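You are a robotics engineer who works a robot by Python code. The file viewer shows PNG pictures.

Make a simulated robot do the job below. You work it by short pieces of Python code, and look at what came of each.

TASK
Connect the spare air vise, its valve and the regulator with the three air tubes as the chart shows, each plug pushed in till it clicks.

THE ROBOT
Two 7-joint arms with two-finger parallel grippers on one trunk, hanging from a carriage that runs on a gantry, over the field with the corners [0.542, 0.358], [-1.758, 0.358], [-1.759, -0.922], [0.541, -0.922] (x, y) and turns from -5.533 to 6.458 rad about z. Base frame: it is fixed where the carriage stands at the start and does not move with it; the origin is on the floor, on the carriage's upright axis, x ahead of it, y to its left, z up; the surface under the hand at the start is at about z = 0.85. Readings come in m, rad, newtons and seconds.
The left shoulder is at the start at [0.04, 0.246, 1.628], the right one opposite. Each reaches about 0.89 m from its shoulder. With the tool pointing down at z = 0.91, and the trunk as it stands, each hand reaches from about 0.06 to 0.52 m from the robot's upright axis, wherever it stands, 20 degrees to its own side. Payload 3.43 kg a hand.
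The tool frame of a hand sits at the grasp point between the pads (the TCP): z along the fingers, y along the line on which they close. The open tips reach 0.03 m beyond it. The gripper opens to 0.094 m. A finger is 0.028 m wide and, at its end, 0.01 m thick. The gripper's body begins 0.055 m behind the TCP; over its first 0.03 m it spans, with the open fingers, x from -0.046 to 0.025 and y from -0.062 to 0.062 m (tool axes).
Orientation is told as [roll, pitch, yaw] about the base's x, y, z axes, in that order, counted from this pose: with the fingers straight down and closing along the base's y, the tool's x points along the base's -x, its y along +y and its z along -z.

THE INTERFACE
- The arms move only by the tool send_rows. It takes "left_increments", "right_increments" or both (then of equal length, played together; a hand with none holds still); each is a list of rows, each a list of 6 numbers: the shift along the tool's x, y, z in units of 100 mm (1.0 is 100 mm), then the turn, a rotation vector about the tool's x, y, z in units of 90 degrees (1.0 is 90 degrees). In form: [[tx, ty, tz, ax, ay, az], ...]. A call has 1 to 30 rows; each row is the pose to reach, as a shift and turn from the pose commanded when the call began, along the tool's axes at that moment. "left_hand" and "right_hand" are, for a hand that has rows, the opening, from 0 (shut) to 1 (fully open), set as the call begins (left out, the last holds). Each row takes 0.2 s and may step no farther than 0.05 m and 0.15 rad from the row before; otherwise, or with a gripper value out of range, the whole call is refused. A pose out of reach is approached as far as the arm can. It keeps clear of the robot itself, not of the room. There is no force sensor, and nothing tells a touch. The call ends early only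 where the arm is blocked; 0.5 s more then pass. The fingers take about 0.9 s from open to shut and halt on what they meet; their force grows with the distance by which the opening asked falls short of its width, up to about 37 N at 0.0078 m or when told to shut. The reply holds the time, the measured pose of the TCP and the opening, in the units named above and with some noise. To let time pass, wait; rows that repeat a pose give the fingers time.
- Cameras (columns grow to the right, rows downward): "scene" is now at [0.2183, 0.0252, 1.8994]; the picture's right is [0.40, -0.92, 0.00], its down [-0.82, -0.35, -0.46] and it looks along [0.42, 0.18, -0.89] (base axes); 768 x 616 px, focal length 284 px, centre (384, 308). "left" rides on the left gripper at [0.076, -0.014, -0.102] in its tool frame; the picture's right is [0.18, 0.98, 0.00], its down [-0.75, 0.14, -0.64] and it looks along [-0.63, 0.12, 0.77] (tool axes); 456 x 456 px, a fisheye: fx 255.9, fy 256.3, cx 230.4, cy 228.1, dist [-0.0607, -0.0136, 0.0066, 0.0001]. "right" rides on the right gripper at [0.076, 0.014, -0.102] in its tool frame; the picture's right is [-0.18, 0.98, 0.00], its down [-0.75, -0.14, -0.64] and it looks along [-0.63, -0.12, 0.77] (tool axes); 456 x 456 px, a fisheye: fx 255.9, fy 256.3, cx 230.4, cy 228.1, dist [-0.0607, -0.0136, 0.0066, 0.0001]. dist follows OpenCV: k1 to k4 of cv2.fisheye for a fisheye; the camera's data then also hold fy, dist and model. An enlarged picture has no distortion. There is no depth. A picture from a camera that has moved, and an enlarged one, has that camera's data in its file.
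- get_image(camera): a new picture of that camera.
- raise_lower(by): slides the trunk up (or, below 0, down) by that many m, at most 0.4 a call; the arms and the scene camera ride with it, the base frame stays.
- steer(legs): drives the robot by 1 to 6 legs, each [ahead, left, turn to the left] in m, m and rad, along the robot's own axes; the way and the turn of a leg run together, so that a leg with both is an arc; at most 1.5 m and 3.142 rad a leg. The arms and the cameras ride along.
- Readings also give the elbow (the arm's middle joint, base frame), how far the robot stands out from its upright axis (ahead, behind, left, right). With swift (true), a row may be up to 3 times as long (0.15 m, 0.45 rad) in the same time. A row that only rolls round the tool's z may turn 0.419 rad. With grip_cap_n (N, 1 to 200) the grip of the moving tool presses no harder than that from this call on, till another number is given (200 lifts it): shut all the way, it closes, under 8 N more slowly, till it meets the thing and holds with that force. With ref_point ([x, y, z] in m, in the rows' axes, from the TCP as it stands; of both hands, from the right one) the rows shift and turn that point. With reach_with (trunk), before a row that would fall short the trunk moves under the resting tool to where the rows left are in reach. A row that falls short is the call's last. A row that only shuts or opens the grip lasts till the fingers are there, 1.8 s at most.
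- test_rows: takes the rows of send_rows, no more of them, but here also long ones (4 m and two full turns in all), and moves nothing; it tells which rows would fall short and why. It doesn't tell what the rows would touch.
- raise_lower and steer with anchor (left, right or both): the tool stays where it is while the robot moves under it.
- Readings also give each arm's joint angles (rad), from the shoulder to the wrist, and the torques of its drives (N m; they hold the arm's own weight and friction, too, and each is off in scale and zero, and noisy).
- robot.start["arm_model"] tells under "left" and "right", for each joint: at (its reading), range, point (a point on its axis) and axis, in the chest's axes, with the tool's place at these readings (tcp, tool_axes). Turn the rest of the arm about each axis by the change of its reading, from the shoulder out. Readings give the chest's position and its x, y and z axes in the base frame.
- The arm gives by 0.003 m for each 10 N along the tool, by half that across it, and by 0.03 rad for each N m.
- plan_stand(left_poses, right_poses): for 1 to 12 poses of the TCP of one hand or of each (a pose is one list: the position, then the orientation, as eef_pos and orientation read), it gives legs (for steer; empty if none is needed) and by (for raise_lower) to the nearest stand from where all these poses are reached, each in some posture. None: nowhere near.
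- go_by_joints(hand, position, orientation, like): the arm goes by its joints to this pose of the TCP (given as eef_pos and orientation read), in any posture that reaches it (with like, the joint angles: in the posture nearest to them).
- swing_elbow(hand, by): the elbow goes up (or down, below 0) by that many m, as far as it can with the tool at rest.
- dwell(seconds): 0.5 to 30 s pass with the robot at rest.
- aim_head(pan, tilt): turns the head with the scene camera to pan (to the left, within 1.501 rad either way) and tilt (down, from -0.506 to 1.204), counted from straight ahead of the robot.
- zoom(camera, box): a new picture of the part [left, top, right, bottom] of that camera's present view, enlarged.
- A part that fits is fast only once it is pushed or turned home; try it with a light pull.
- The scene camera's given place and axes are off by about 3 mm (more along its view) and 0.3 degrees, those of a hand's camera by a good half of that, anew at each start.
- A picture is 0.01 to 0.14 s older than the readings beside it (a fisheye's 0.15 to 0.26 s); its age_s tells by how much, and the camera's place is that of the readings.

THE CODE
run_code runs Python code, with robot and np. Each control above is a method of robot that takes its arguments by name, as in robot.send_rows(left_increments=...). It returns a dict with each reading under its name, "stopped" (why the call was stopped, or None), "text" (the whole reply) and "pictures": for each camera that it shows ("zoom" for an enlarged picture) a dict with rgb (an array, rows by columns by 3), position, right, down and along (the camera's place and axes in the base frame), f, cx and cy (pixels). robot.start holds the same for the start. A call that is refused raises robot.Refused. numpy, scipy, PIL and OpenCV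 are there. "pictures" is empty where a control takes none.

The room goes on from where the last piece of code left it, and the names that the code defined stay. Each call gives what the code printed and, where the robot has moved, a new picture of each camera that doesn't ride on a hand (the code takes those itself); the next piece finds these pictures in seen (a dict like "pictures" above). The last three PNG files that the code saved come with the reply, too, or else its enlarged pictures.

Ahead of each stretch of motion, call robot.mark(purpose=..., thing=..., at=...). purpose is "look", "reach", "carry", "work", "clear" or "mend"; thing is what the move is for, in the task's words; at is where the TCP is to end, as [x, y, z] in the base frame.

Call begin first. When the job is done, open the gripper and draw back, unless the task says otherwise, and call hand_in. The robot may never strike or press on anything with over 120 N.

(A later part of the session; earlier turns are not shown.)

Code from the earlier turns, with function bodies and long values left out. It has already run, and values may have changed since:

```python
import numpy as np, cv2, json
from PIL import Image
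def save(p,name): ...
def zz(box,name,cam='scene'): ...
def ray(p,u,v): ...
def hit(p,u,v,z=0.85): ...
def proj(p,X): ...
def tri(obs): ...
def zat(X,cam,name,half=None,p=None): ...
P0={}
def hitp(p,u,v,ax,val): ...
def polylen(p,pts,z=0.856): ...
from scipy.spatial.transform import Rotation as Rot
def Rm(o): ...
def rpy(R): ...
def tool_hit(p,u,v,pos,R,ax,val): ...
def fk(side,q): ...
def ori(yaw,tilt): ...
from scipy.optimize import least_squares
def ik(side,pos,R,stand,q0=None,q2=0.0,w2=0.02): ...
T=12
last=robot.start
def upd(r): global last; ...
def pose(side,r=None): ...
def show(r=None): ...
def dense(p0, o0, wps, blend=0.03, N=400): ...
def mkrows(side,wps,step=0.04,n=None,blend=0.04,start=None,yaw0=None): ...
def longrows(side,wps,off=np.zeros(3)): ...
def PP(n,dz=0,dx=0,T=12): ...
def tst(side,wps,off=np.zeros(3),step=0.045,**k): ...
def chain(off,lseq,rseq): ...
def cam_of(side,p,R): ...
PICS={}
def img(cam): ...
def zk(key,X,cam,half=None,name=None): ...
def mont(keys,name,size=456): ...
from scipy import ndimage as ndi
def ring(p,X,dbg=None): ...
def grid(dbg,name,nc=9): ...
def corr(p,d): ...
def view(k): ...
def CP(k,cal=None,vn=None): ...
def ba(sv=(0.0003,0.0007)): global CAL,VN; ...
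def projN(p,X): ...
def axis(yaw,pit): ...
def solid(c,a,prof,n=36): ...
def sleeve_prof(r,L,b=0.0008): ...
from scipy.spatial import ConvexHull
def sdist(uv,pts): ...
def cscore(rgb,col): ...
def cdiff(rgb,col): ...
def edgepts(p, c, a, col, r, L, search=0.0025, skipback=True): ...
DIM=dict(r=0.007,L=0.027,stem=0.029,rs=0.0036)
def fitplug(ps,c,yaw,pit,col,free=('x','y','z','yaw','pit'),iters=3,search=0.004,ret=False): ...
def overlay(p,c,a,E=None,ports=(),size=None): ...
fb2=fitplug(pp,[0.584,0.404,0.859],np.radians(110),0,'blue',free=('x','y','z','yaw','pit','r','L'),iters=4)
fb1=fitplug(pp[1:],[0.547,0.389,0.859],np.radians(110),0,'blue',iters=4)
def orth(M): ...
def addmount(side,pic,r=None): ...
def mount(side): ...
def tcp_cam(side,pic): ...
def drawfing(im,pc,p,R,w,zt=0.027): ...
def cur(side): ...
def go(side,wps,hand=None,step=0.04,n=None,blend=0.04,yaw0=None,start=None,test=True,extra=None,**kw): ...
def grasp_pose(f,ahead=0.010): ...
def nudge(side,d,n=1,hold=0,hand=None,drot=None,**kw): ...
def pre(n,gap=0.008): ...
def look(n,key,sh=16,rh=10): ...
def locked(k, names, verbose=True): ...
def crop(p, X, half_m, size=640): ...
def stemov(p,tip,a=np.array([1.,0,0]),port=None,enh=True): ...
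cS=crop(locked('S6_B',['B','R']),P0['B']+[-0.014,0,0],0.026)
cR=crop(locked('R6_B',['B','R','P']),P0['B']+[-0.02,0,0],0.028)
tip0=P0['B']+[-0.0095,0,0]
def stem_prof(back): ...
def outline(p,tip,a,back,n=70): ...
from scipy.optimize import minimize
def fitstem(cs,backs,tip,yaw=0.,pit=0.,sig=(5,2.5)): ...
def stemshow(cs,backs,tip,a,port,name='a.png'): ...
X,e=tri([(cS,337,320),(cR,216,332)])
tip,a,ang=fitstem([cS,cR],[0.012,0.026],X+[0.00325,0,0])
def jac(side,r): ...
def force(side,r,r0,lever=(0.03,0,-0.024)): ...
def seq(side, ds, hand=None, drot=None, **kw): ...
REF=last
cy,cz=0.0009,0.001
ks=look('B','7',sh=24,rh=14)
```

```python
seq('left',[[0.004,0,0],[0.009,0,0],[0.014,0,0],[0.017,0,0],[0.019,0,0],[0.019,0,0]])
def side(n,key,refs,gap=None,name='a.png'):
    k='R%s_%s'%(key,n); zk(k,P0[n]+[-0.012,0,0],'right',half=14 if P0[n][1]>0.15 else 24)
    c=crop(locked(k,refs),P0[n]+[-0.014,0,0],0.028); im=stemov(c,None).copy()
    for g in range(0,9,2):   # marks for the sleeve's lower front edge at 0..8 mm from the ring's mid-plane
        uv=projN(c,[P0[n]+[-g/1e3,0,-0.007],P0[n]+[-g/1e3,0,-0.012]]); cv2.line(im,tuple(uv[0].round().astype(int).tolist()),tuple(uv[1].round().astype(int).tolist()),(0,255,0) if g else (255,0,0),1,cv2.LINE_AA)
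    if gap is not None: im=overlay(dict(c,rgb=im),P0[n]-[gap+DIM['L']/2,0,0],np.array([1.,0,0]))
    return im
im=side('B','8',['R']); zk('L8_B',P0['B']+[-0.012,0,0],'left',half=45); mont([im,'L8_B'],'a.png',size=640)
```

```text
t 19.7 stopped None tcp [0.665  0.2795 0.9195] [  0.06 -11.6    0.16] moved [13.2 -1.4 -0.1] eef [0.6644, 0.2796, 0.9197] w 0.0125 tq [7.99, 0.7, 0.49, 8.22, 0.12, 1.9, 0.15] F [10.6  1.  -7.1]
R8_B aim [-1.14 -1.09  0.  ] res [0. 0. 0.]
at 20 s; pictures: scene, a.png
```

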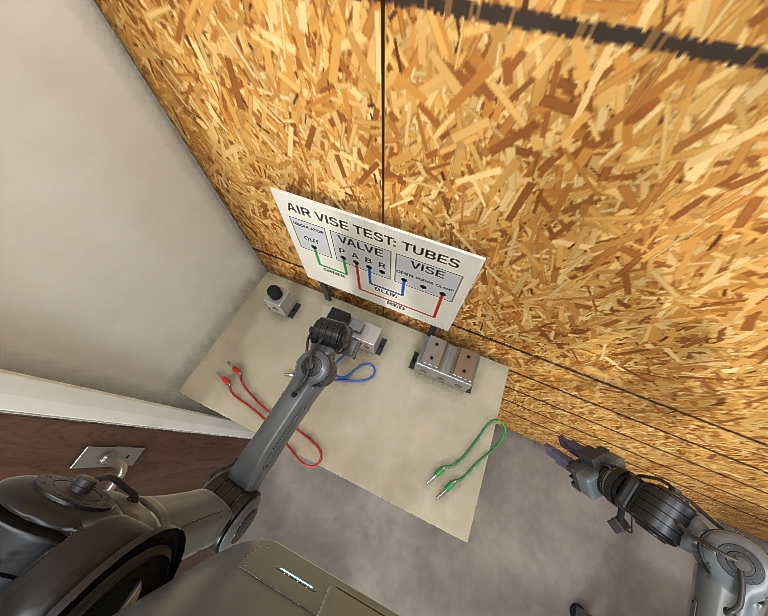

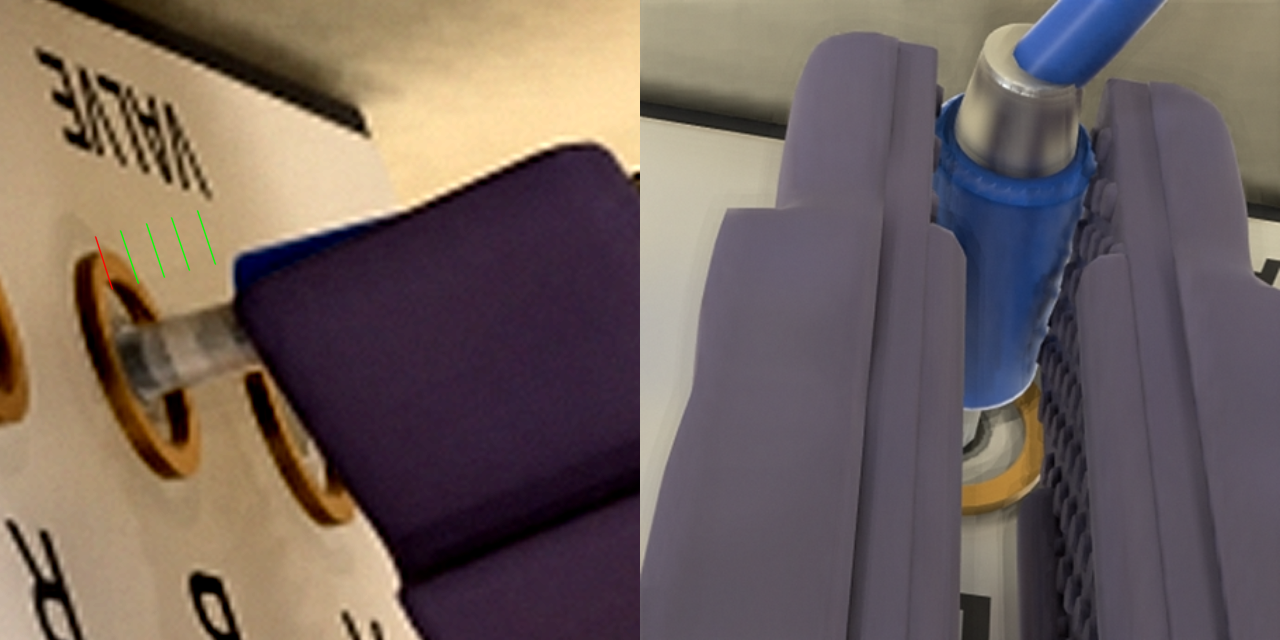

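```python
seq('left',[[0.002,0,0],[0.004,0,0],[0.005,0,0],[0.005,0,0]])
print(last['chest position'],last['chest axes'])
im=side('B','9',['R']); zk('L9_B',P0['B']+[-0.012,0,0],'left',half=45); mont([im,'L9_B'],'a.png',size=640)
```

```text
t 20.6 stopped None tcp [0.671  0.2799 0.9194] [  0.13 -11.54   0.16] moved [ 6.   0.4 -0.1] eef [0.6715, 0.2787, 0.9204] w 0.0125 tq [8.26, 0.43, 0.79, 8.31, 0.05, 1.75, 0.12] F [ 9.7  0.9 -6.3]
[0.2418, 0.0468, 1.4296] [[1.0, 0.0, -0.0012], [0.0, 1.0, 0.0], [0.0012, 0.0, 1.0]]
R9_B aim [-1.17 -0.33  0.  ] res [0. 0. 0.]
at 21 s; pictures: scene, a.png
```

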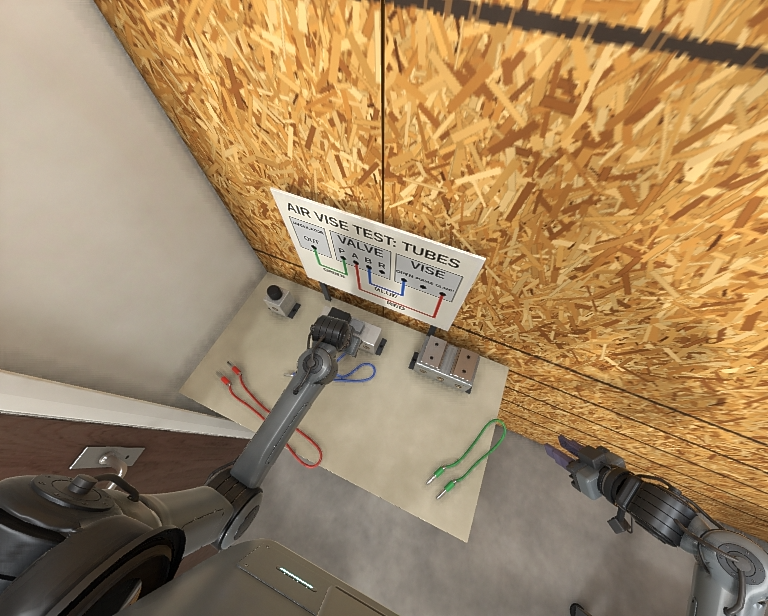

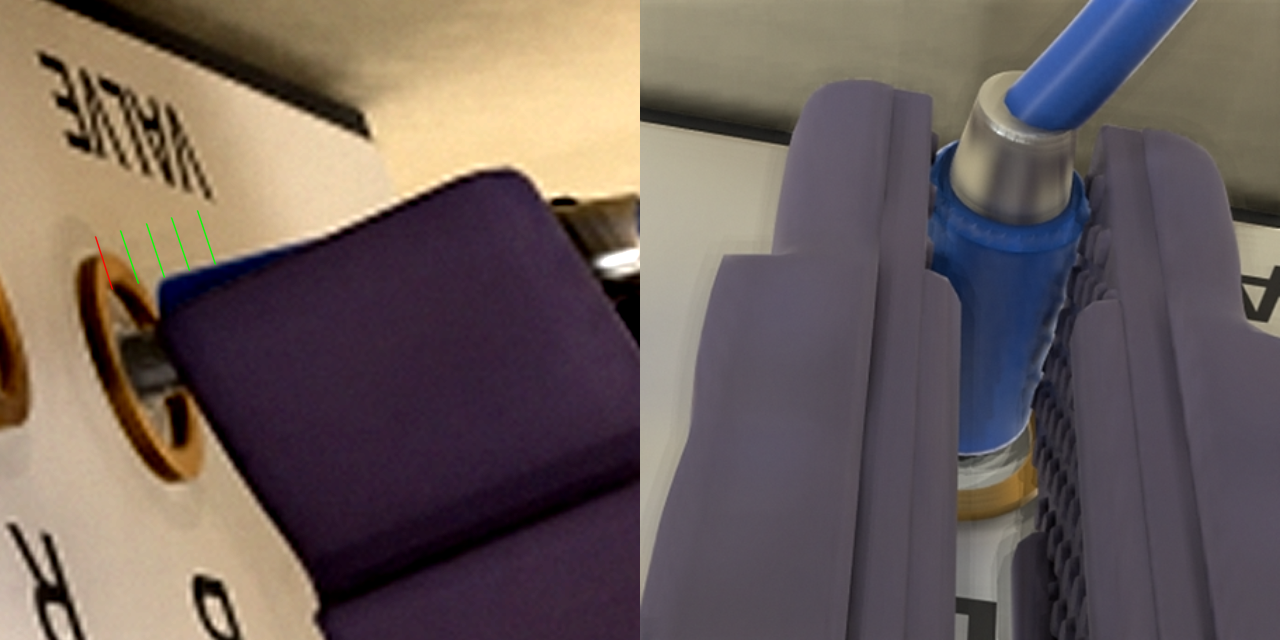

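```python
seq('left',[[0.002,0,0],[0.004,0,0],[0.005,0,0],[0.005,0,0]])
im=side('B','10',['R']); zk('L10_B',P0['B']+[-0.012,0,0],'left',half=45); mont([im,'L10_B'],'a.png',size=640)
```

```text
t 21.6 stopped None tcp [0.6766 0.2783 0.9206] [  0.04 -11.54   0.3 ] moved [ 5.6 -1.6  1.2] eef [0.6758, 0.2794, 0.92] w 0.0125 tq [8.49, -0.4, 0.56, 8.03, -0.04, 1.84, 0.08] F [10.6  0.1 -7.2]
R10_B aim [-1.35 -0.26  0.  ] res [0. 0. 0.]
at 22 s; pictures: scene, a.png
```

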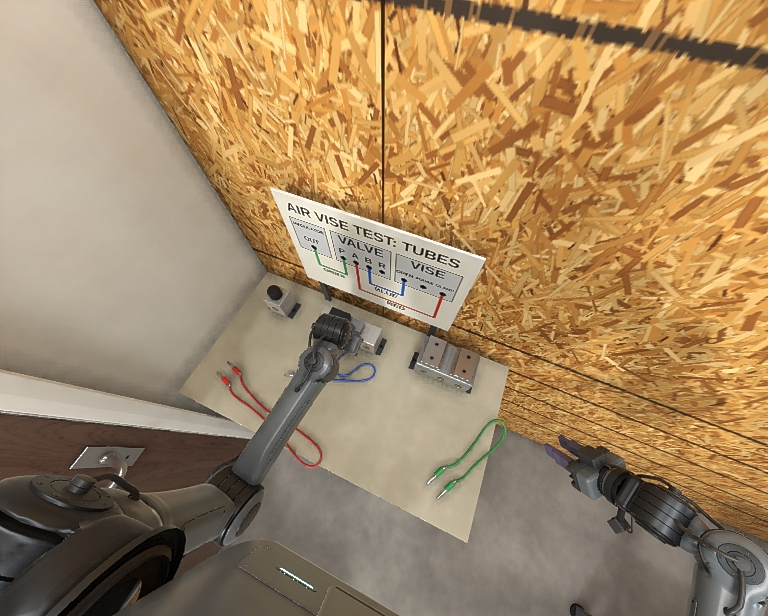

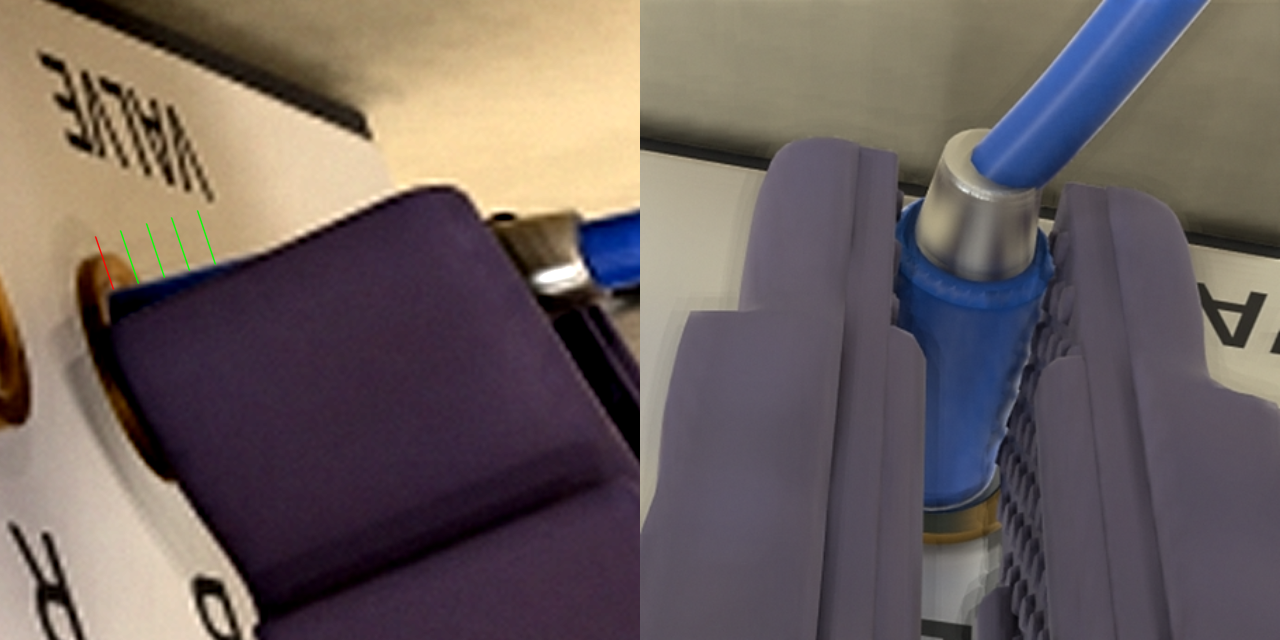

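```python
seq('left',[[0.002,0,0],[0.004,0,0],[0.005,0,0],[0.005,0,0]])
im=side('B','11',['R']); zk('L11_B',P0['B']+[-0.012,0,0],'left',half=45); mont([im,'L11_B'],'a.png',size=640)
```

```text
t 22.5 stopped None tcp [0.6749 0.2793 0.9205] [  0.07 -11.02   0.12] moved [-1.7  1.1 -0.1] eef [0.6761, 0.2796, 0.9202] w 0.0125 tq [11.03, -0.11, 1.21, 9.11, 0.01, 3.3, 0.11] F [17.5  1.1 -8.2]
R11_B aim [-0.88  1.22  0.  ] res [ 0. -0.  0.]
at 23 s; pictures: scene, a.png
```

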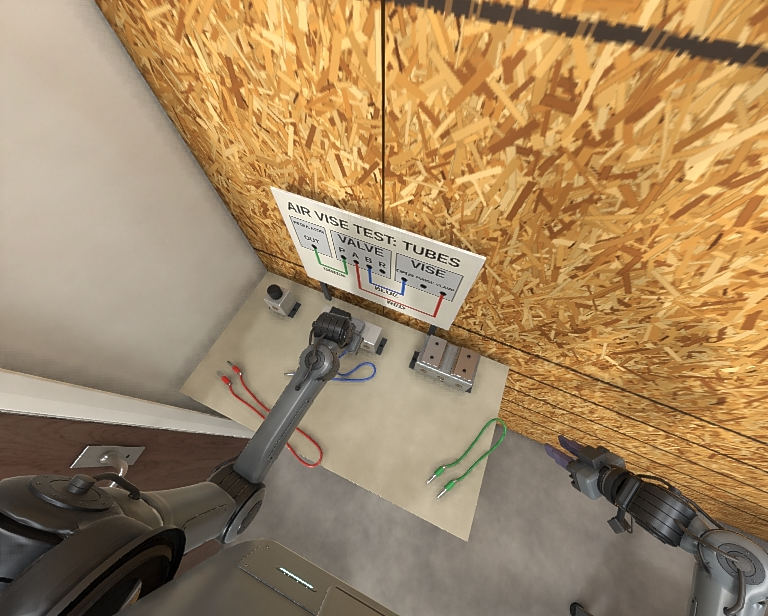

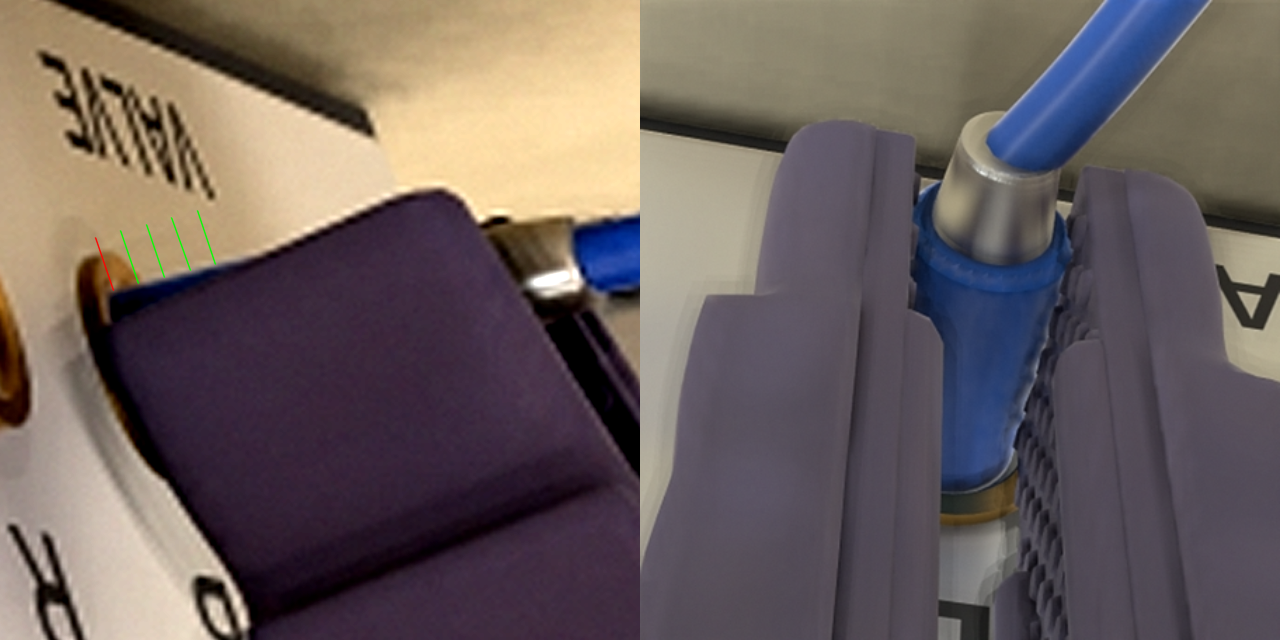

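```python
seq('left',[[0.003,0,0],[0.006,0,0],[0.007,0,0],[0.007,0,0]])
im=side('B','12',['R']); zk('L12_B',P0['B']+[-0.012,0,0],'left',half=45); mont([im,'L12_B'],'a.png',size=640)
```

```text
t 23.4 stopped None tcp [0.677  0.2802 0.9205] [-0.03 -9.65  0.19] moved [2.1 0.8 0. ] eef [0.6769, 0.2802, 0.9202] w 0.0125 tq [14.89, 0.6, 1.08, 9.71, -0.05, 5.99, 0.13] F [ 31.5   1.2 -13.8]
R12_B aim [-0.81  3.7   0.  ] res [0. 0. 0.]
at 23 s; pictures: scene, a.png
```

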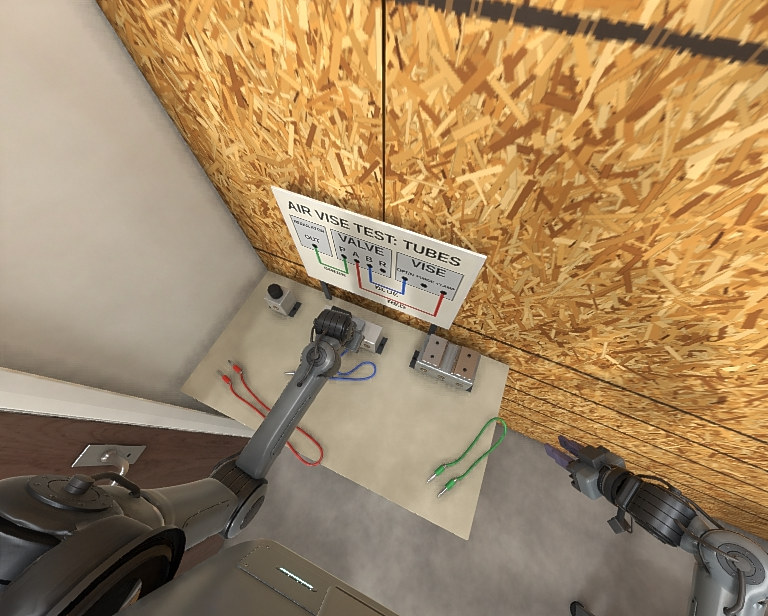

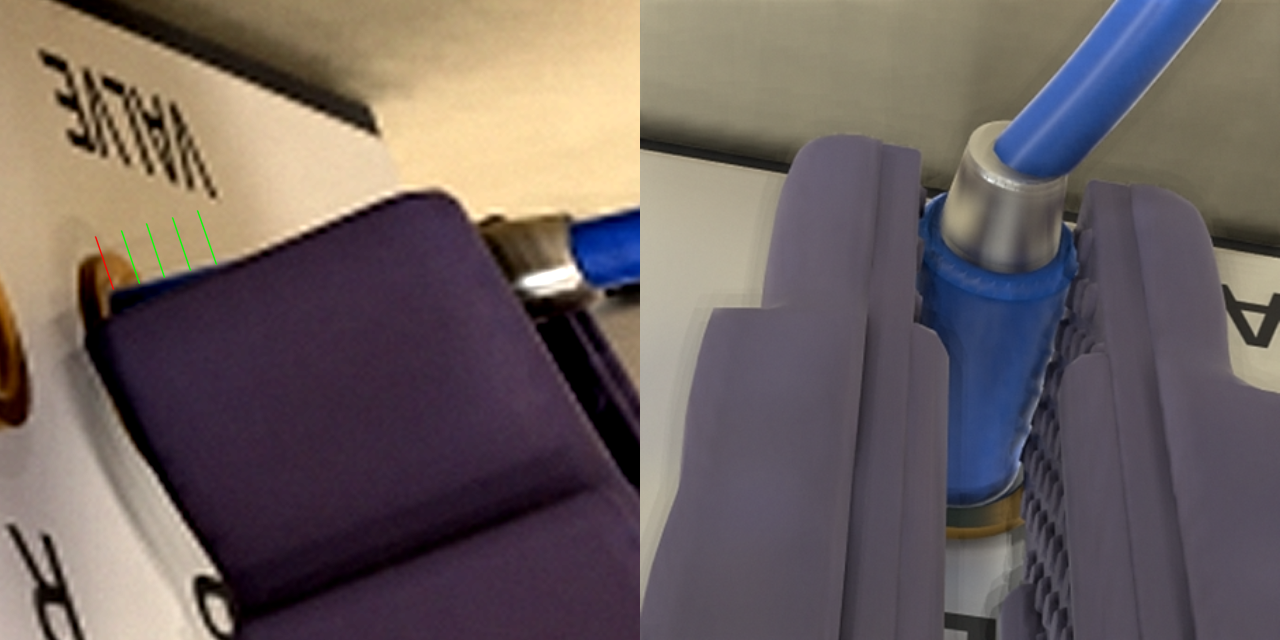

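```python
seq('left',[[-0.008,0,0],[-0.016,0,0],[-0.021,0,0],[-0.024,0,0],[-0.025,0,0],[-0.025,0,0]])
im=side('B','13',['R']); zk('L13_B',P0['B']+[-0.012,0,0],'left',half=45); mont([im,'L13_B'],'a.png',size=640)
```

```text
t 24.7 stopped None tcp [0.6758 0.2801 0.9192] [  0.19 -12.61   0.07] moved [-1.2 -0.1 -1.3] eef [0.6752, 0.2801, 0.9189] w 0.0125 tq [2.33, -0.78, 0.07, 8.89, 0.19, -2.3, 0.12] F [-13.5  -0.1   6.1]
R13_B aim [ 1.47  2.41 -0.  ] res [-0.  0. -0.]
at 25 s; pictures: scene, a.png
```

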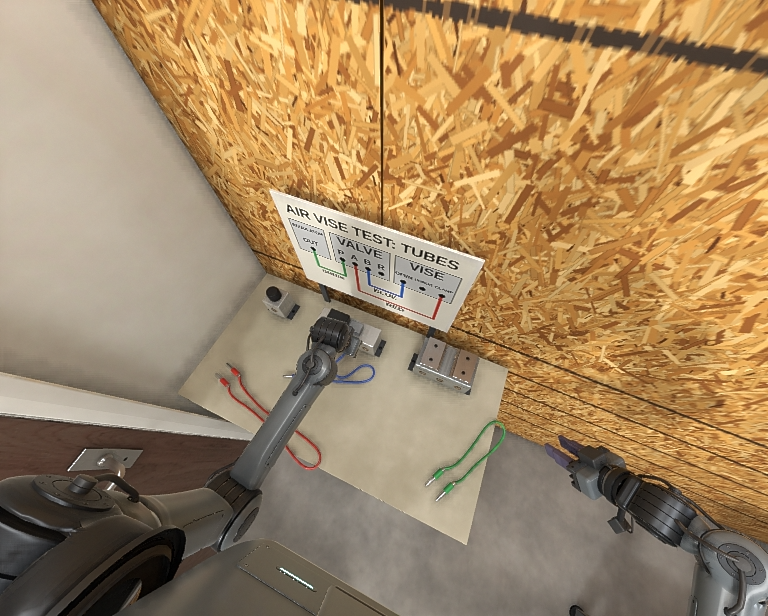

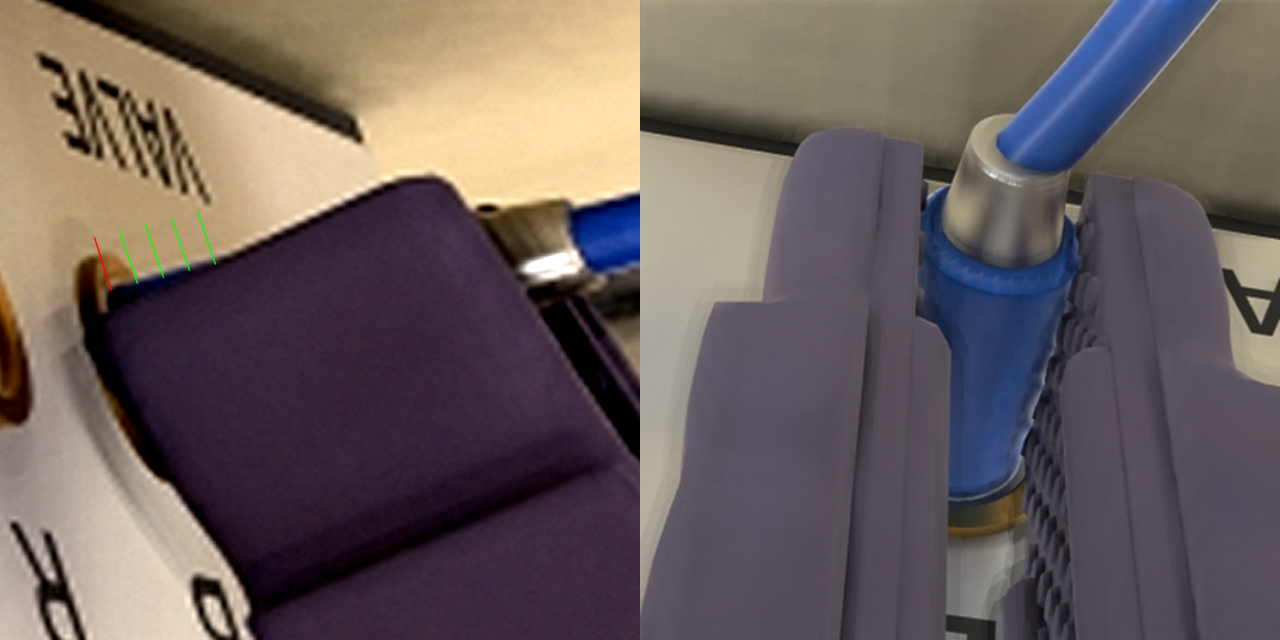

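```python
robot.mark(purpose='clear',thing='blue tube plug in valve port B',at=[0.674,0.2795,0.92])
seq('left',[[0.004,0,0],[0.005,0,0],[0.005,0,0]],hand=0.32)
zk('S14_blue',[0.58,0.31,0.857],'scene',half=60); zk('R14_blue',[0.57,0.33,0.857],'right',half=38); PICS['L14']=img('left')
mont([overlay(CP(k),fb1['c'],fb1['a']) for k in('S14_blue','R14_blue')]+['L14'],'a.png',size=616)
```

```text
t 25.5 stopped None tcp [0.6714 0.2802 0.9184] [ -0.15 -12.01   0.21] moved [-4.4  0.2 -0.8] eef [0.6723, 0.2798, 0.9193] w 0.0305 tq [6.11, 0.0, -0.05, 9.44, 0.05, 0.2, 0.1] F [ 0.1 -0.1  0.6]
at 25 s; pictures: scene, a.png
```

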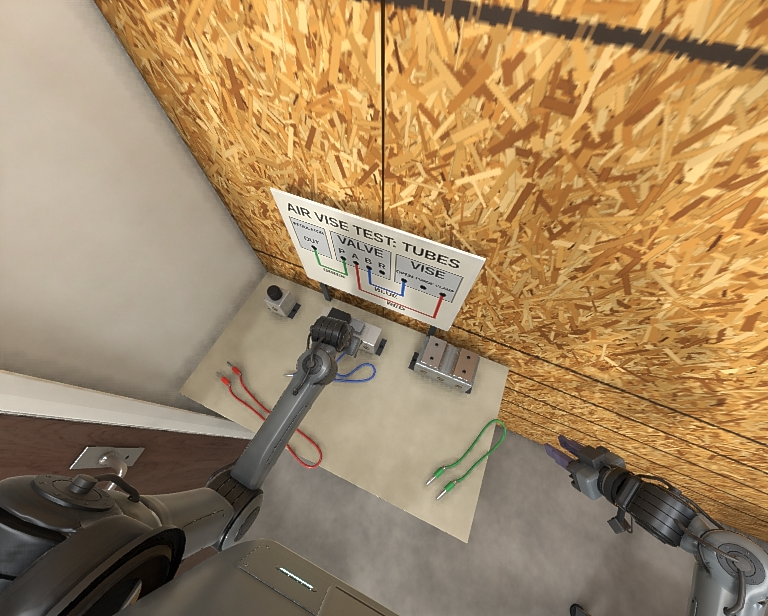

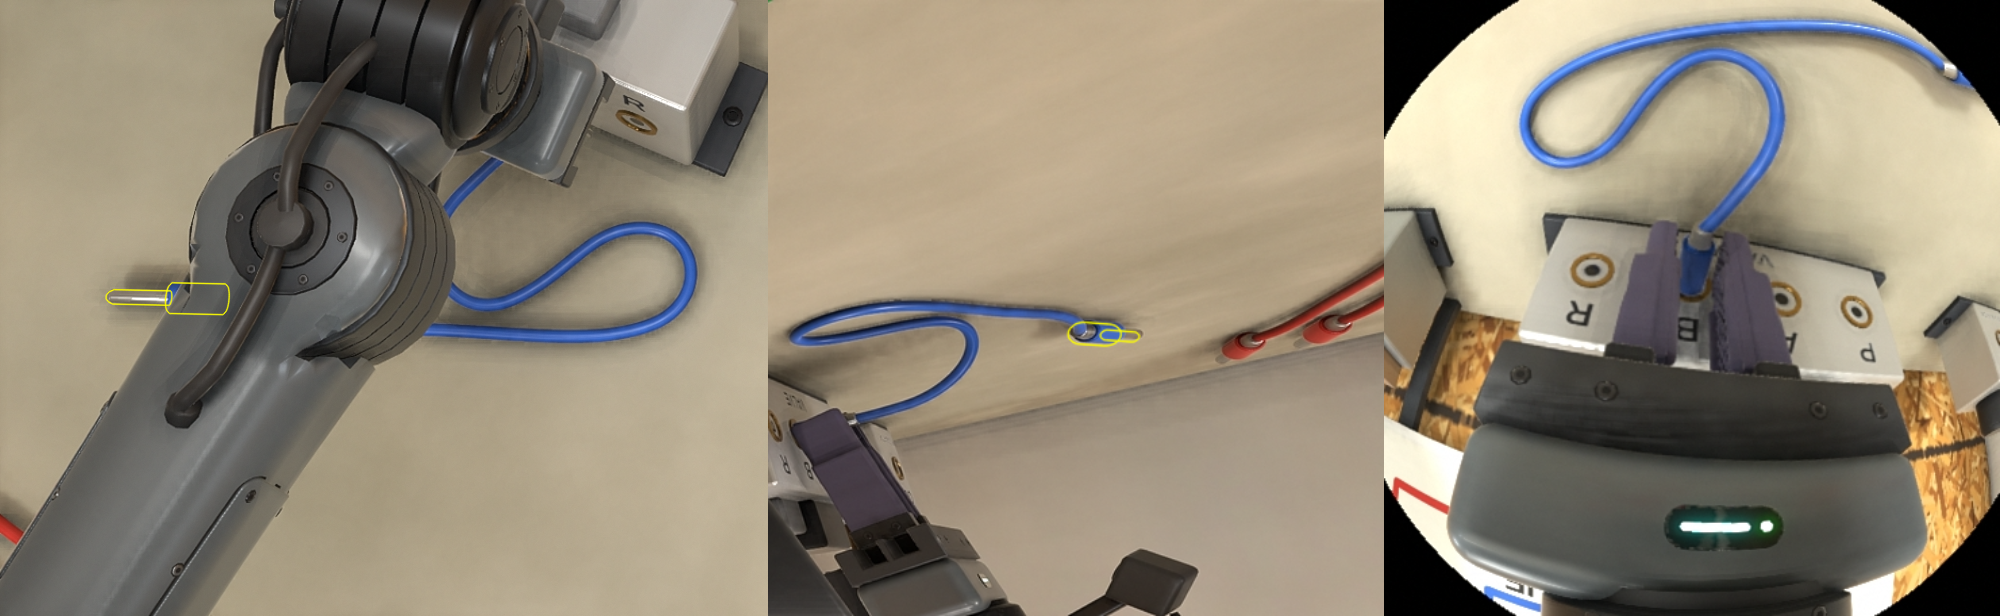

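```python
def cur(side):
    p,R=tcp_cam(side,img(side)); p2,R2=pose(side)
    return (p+p2)/2,orth(R+R2)
gp=grasp_pose(fb1,0.011); p,R=cur('left')
robot.mark(purpose='reach',thing='blue tube, second plug',at=gp[0].tolist())
go('left',[(p+[-0.015,0,0.04],ori(0,T)),(gp[0]+[0.004,-0.004,0.055],ori(108,T)),(gp[0]+[0,0,0.02],gp[1]),gp],step=0.036,blend=0.035)
zk('L15_blue',fb1['c']+0.008*fb1['a'],'left',half=50); zk('R15_blue',fb1['c'],'right',half=14); zk('S15_B',P0['B'],'scene',half=24)
def inhand(k,f0,col,side='left'):
    f=fitplug([CP(k)],f0['c'],f0['yaw'],0,col,free=('x','y','z','yaw'))
    p,R=tcp_cam(side,PICS[k]); Ry=Rot.from_euler('z',rpy(R)[2]).as_matrix()
    print('sleeve from TCP (ahead,left,up) mm',(Ry.T@(f['c']-p)*1e3).round(2),'dyaw',np.degrees((f['yaw']-rpy(R)[2]+np.pi)%(2*np.pi)-np.pi).round(2))
    return f
f=inhand('L15_blue',fb1,'blue'); inhand('L3_blue',fb2,'blue')
mont([overlay(CP('L15_blue'),f['c'],f['a'],f['E'][0]),'R15_blue','S15_B'],'a.png')
```

```text
t 30.3 rows 22 stopped None tcp [0.5508 0.3803 0.8826] [  0.11 -12.33 112.76] err mm [-0.83 -0.3   1.56] w 0.0304 elb [0.2413, 0.4018, 1.1107] q [-0.215, 0.358, -0.335, 1.815, 0.991, -1.7, 1.368]
c [0.5464 0.3923 0.858 ] yaw 112.03 pit 0.00 r 6.95 L 25.90 med 0.31 [76]
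sleeve from TCP (ahead,left,up) mm [ 12.83  -0.54 -24.6 ] dyaw -0.73
c [0.5841 0.4078 0.8556] yaw 112.41 pit 0.00 r 6.95 L 25.90 med 0.44 [76]
sleeve from TCP (ahead,left,up) mm [ 10.42   0.27 -26.9 ] dyaw 0.33
at 30 s; pictures: scene, a.png
```

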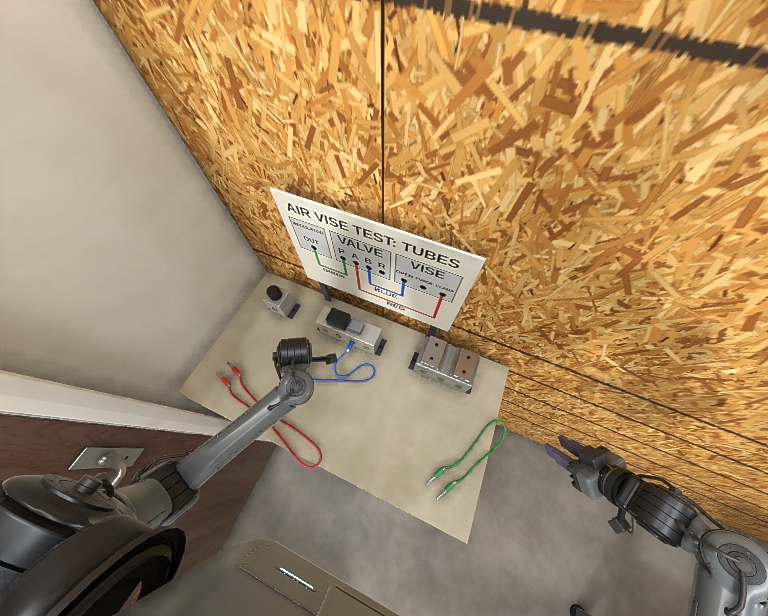

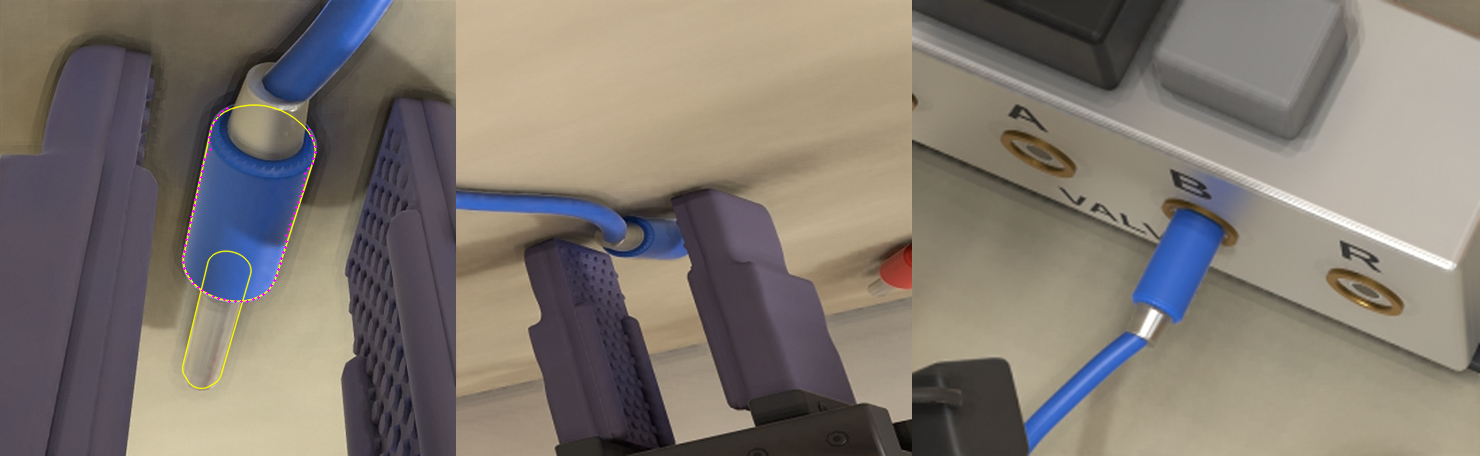

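```python
nudge('left',np.r_[0.0007*fb1['a'][:2],-0.0006],n=1,hold=3,hand=0.0)
if 0.011<last['left_width']<0.0145:
    TIP=0.0535; DZ=0.0245
    tgt=pre('OPEN',0.009); robot.mark(purpose='carry',thing='blue tube plug to vise port OPEN',at=tgt.tolist())
    p,R=cur('left')
    go('left',[(p+[0,-0.008,0.055],ori(108,T)),(np.array([0.565,0.2,0.945]),ori(45,T)),(np.array([0.60,0.058,0.925]),ori(3,T)),(tgt,ori(0,T))],step=0.038,blend=0.05)
    ks=look('OPEN','16',sh=24,rh=24); mont(ks,'a.png',size=600)
```

```text
t 31.6 stopped None tcp [0.5509 0.3819 0.8823] [  0.12 -12.19 112.79] moved [-0.13  1.53 -0.13] eef [0.5517, 0.3817, 0.8821] w 0.0125 tq [3.95, 4.04, 1.94, 5.99, 0.16, 0.31, 0.12]
t 36.1 rows 20 stopped None tcp [0.6331 0.0526 0.9203] [ -0.1  -12.18  -0.01] err mm [ 0.02 -1.58 -0.18] w 0.0125 elb [0.3359, 0.3085, 1.091] q [0.101, 0.113, -0.826, 1.702, 0.187, -1.541, 0.644]
at 36 s; pictures: scene, a.png
```

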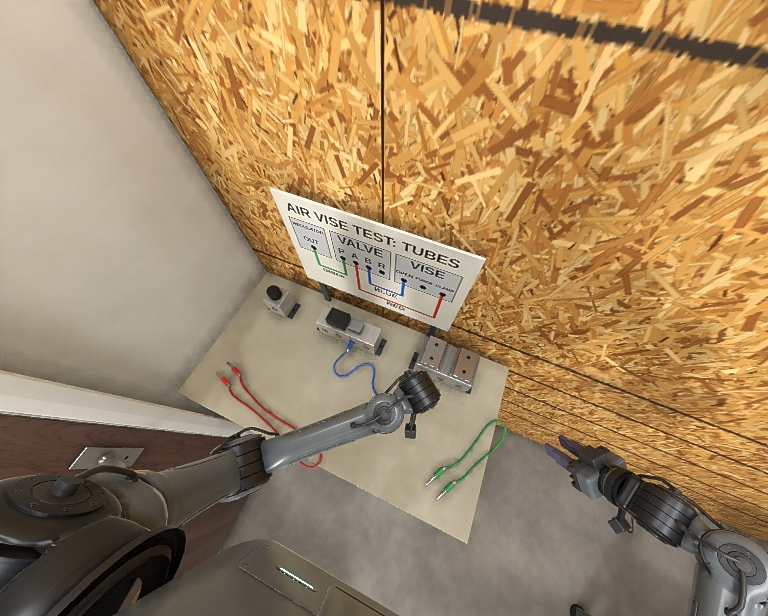

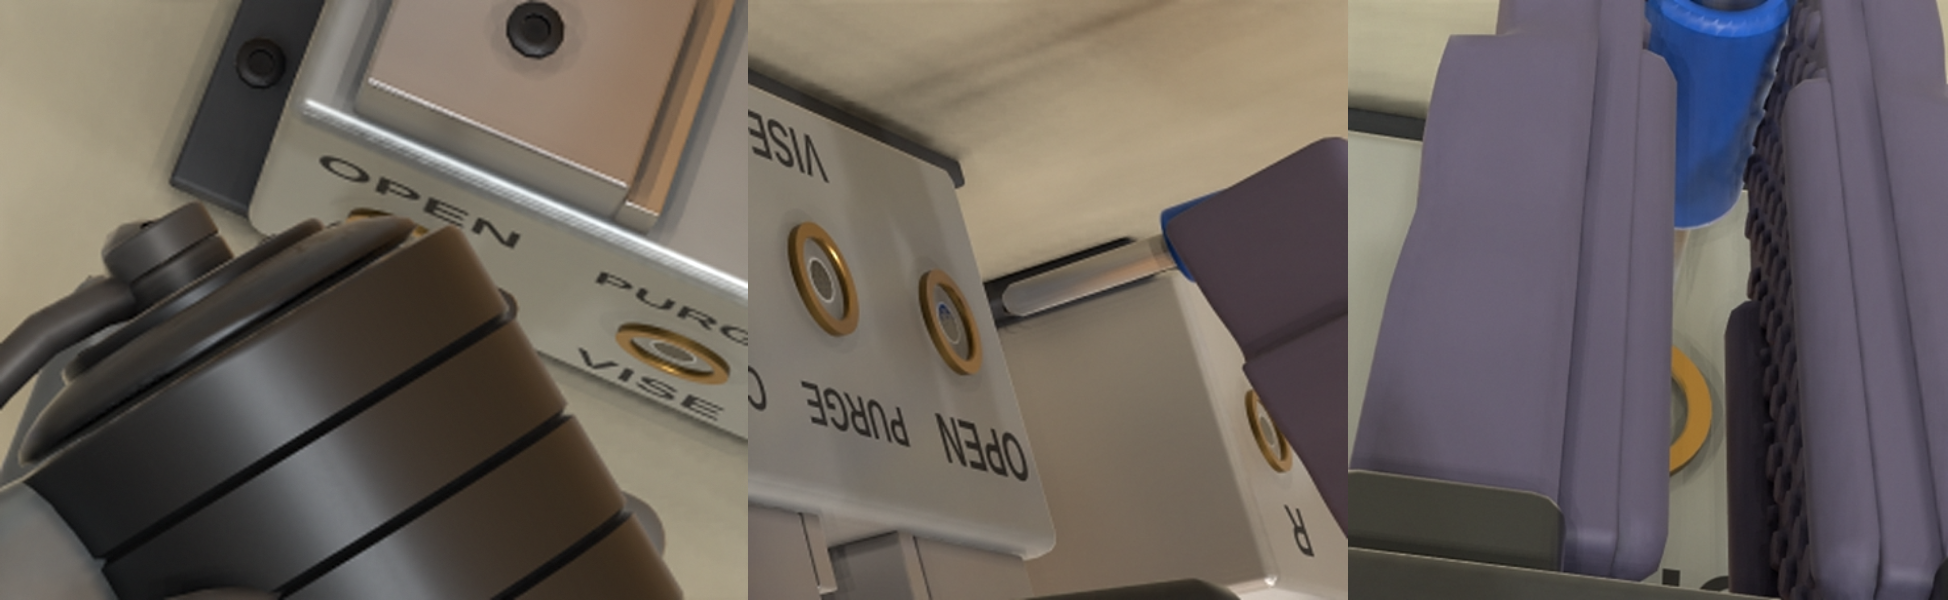

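```python
def arcfit(k,n,show_=None):
    # shift of the hand camera (y,z) that lays the ring's visible outer arc on the picture
    p=CP(k); im=p['rgb'].astype(float); s=(im[...,0]-im[...,2])/(im[...,0]+im[...,2]+20)
    uv=proj(p,P0[n]); yy,xx=np.mgrid[:s.shape[0],:s.shape[1]]
    m=(s>0.3)&(np.hypot(xx-uv[0],yy-uv[1])<85); lab,nn=ndi.label(m)
    m=lab==(1+np.argmax(ndi.sum(m,lab,range(1,nn+1))))
    rows=np.where(m.any(1))[0]; pts=[]
    sgn=1 if k[0]=='L' else -1
    for v in rows[4:-4]:
        u=np.where(m[v])[0]; u=u.max() if sgn>0 else u.min()
        a_,b_=s[v,u],s[v,u+sgn]; pts.append([u+sgn*np.clip((a_-0.3)/(a_-b_+1e-6),0,1),v])
    pts=np.array(pts)
    def res(d): return sdist(projN(p,solid(P0[n]+[0,d[0],d[1]],np.array([1.,0,0]),[(-0.001,0.0105),(0.001,0.0105)],n=90)),pts)
    f=least_squares(res,[0,0],x_scale=1e-3,loss='cauchy',f_scale=0.7)
    q=dict(p,position=p['position']-[0,f.x[0],f.x[1]]); print(k,'arc shift',(f.x*1e3).round(2),'med',np.median(abs(f.fun)).round(2),len(pts))
    return q
def port_in_tool(k,n,side='left'):
    q=arcfit(k,n); 
    # uncorrected mount, corrected camera: a fixed offset that cancels in the calibration
    p,R=tcp_cam(side,q); return R.T@(P0[n]-p),p,R
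v6,p6,R6=port_in_tool('L6_B','B'); tipT=R6.T@(P0['B']+[-0.0097,-0.0009,-0.001]-p6); print('tip in tool',tipT)
v7,p7,R7=port_in_tool('L7_B','B'); print('check when entered',(p7+R7@tipT-P0['B'])*1e3)
v,p,R=port_in_tool('L16_OPEN','OPEN'); est=p+R@tipT; print('OPEN est',(est-P0['OPEN'])*1e3)
def fitside(c,back,y,tip0,pit=0.,sig=(5,2.5),yaw=0.):
    x=np.r_[tip0[0]*1e3,tip0[2]*1e3,pit]
    for sg in sig:
        gx,gy=[ndi.gaussian_filter(c['rgb'].astype(float),(sg,sg,0),order=o) for o in((0,1,0),(1,0,0))]
        def sc(x):
            Q,N=outline(c,np.array([x[0]/1e3,y,x[1]/1e3]),axis(yaw,np.radians(x[2])),back)
            g=np.array([ndi.map_coordinates(gx[...,k],Q.T[::-1],order=1)*N[:,0]+ndi.map_coordinates(gy[...,k],Q.T[::-1],order=1)*N[:,1] for k in range(3)])
            return -np.mean(np.sqrt(np.linalg.norm(g,axis=0)*sg))
        x=minimize(sc,x,method='Nelder-Mead',options=dict(initial_simplex=np.vstack([x,x+np.diag([.4,.4,1])]),xatol=0.02,fatol=1e-4)).x
    return np.array([x[0]/1e3,y,x[1]/1e3]),axis(yaw,np.radians(x[2])),x[2]
cR=crop(locked('R16_OPEN',['OPEN','PURGE']),P0['OPEN']+[-0.02,0,0],0.028)
tip,a,pit=fitside(cR,0.024,est[1],P0['OPEN']+[-0.009,0,0]); print((tip-P0['OPEN'])*1e3,pit)
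stemshow([cR],[0.024],tip,a,P0['OPEN'])
```

```text
L6_B arc shift [-0.87  2.36] med 0.28 89
tip in tool [-0.0448  0.0001  0.0325]
L7_B arc shift [0.48 1.59] med 0.69 99
check when entered [ 7.597   0.3524 -0.3578]
L16_OPEN arc shift [-1.26  0.91] med 0.29 87
OPEN est [-11.1294  -1.0482   0.5964]
R16_OPEN aim [-2.96  1.46 -0.1 ] res [ 0.24 -0.14 -0.25  0.14 -0.05]
[-10.2819  -1.0482  -0.0768] 1.3356346787656892
at 36 s; pictures: a.png
```

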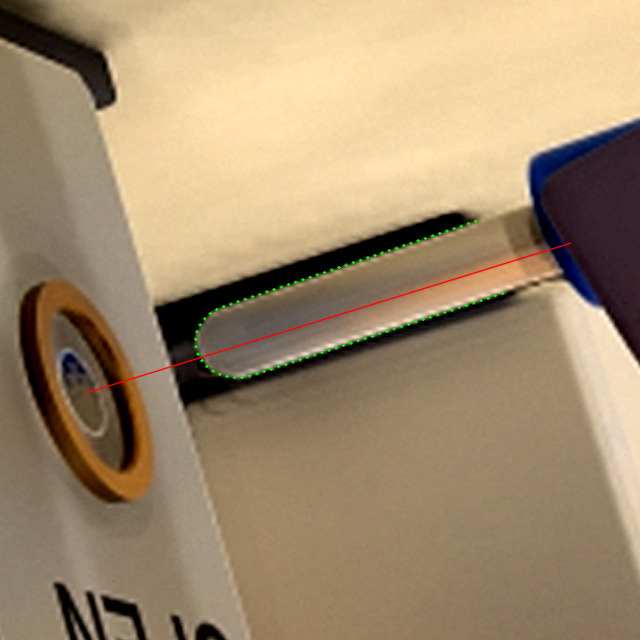

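```python
def enter(side,n,off,extra_z=0.0):
    global REF
    REF=last; cy,cz=-off[1],-off[2]; d=-off[0]+0.0075
    robot.mark(purpose='work',thing='push the tube plug into port '+n,at=(cur(side)[0]+[-off[0]+0.031,cy,cz]).tolist())
    r=seq(side,[[0.003,cy,cz],[0.007,cy,cz],[d-0.006,cy,cz],[d-0.002,cy,cz],[d,cy,cz]])
    return force(side,r,REF)
def home(side,dz=0.0,over=0.012):
    D=0.0235+over
    r=seq(side,[[f*D,0,dz*min(1,f*1.5)] for f in(0.12,0.3,0.48,0.64,0.78,0.9,1,1)])
    return force(side,r,REF)
F=enter('left','OPEN',tip-P0['OPEN'])
im0=side('OPEN','17',['PURGE'])
if F[0]<4:
    F=home('left',0.0004)
im=side('OPEN','18',['PURGE']); zk('L18_OPEN',P0['OPEN']+[-0.012,0,0],'left',half=45); mont([im0,im,'L18_OPEN'],'a.png',size=640)
```

```text
t 37.3 stopped None tcp [0.6473 0.0536 0.9185] [ -0.14 -11.96  -0.05] moved [13.6  0.8 -1.3] eef [0.646, 0.0543, 0.9197] w 0.0125 tq [9.47, -4.45, 2.83, 7.91, 0.42, 1.38, 0.1] F [ 7.7 -1.  -4.8]
R17_OPEN aim [-2.56  0.84  0.  ] res [0. 0. 0.]
R18_OPEN aim [-2.57  0.85 -0.  ] res [ 0. -0. -0.]
at 37 s; pictures: scene, a.png
```

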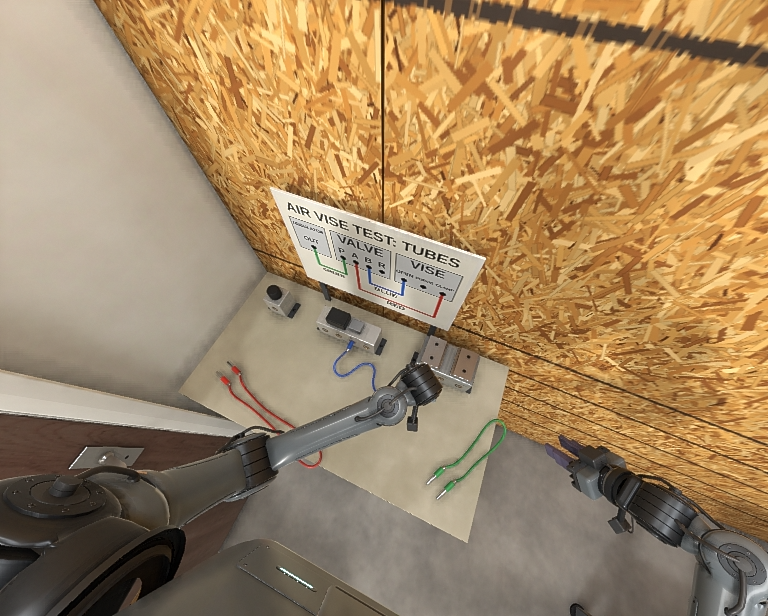

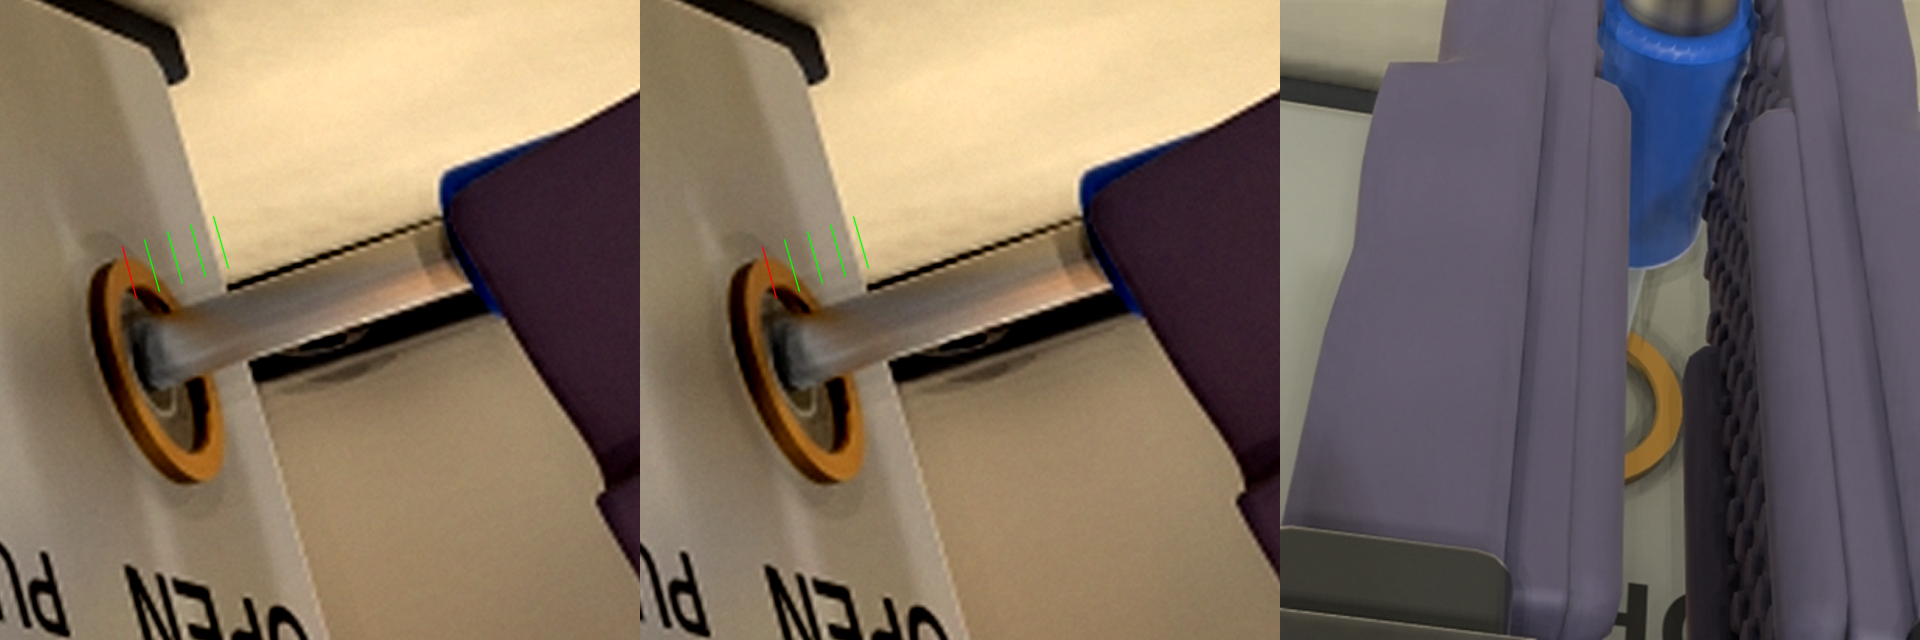

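```python
def fitshaft(c,x0,x1,y,z0,pit=0.,sig=(5,2.5)):
    # only the straight flanks between x0 and x1; returns z at x1 (front) and pitch
    x=np.r_[z0*1e3,pit]
    def pts(x):
        a=axis(0,np.radians(x[1])); A=np.array([x1,y,x[0]/1e3])-np.linspace(0,x1-x0,40)[:,None]*a
        n_=np.cross(a,A[0]-c['position']); n_/=np.linalg.norm(n_)
        Q=np.vstack([projN(c,A+s*DIM['rs']*n_) for s in(1,-1)]); N=Q[0]-Q[40]; return Q,N/np.linalg.norm(N)
    for sg in sig:
        gx,gy=[ndi.gaussian_filter(c['rgb'].astype(float),(sg,sg,0),order=o) for o in((0,1,0),(1,0,0))]
        def sc(x):
            Q,N=pts(x); g=np.array([ndi.map_coordinates(gx[...,k],Q.T[::-1],order=1)*N[0]+ndi.map_coordinates(gy[...,k],Q.T[::-1],order=1)*N[1] for k in range(3)])
            return -np.mean(np.sqrt(np.linalg.norm(g,axis=0)*sg))
        x=minimize(sc,x,method='Nelder-Mead',options=dict(initial_simplex=np.vstack([x,x+np.diag([.4,1])]),xatol=0.02,fatol=1e-4)).x
    return x[0]/1e3,x[1],pts(x)[0]
v,p,R=port_in_tool('L18_OPEN','OPEN'); est=p+R@tipT; print('OPEN est',(est-P0['OPEN'])*1e3)
c=crop(locked('R18_OPEN',['PURGE']),P0['OPEN']+[-0.014,0,0],0.028)
zf,pit,Q=fitshaft(c,P0['OPEN'][0]-0.022,P0['OPEN'][0]-0.002,est[1],P0['OPEN'][2]-0.0015); print((zf-P0['OPEN'][2])*1e3,pit)
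im=overlay(dict(c,rgb=stemov(c,None)),None,None,Q,ports=[P0['OPEN']]); Image.fromarray(im).save('a.png')
```

```text
L18_OPEN arc shift [-1.48  1.76] med 0.33 99
OPEN est [ 2.9999  0.0732 -2.2476]
R18_OPEN aim [-2.57  0.85 -0.  ] res [ 0. -0. -0.]
-1.629270327091703 0.7054173350334167
at 37 s; pictures: a.png
```

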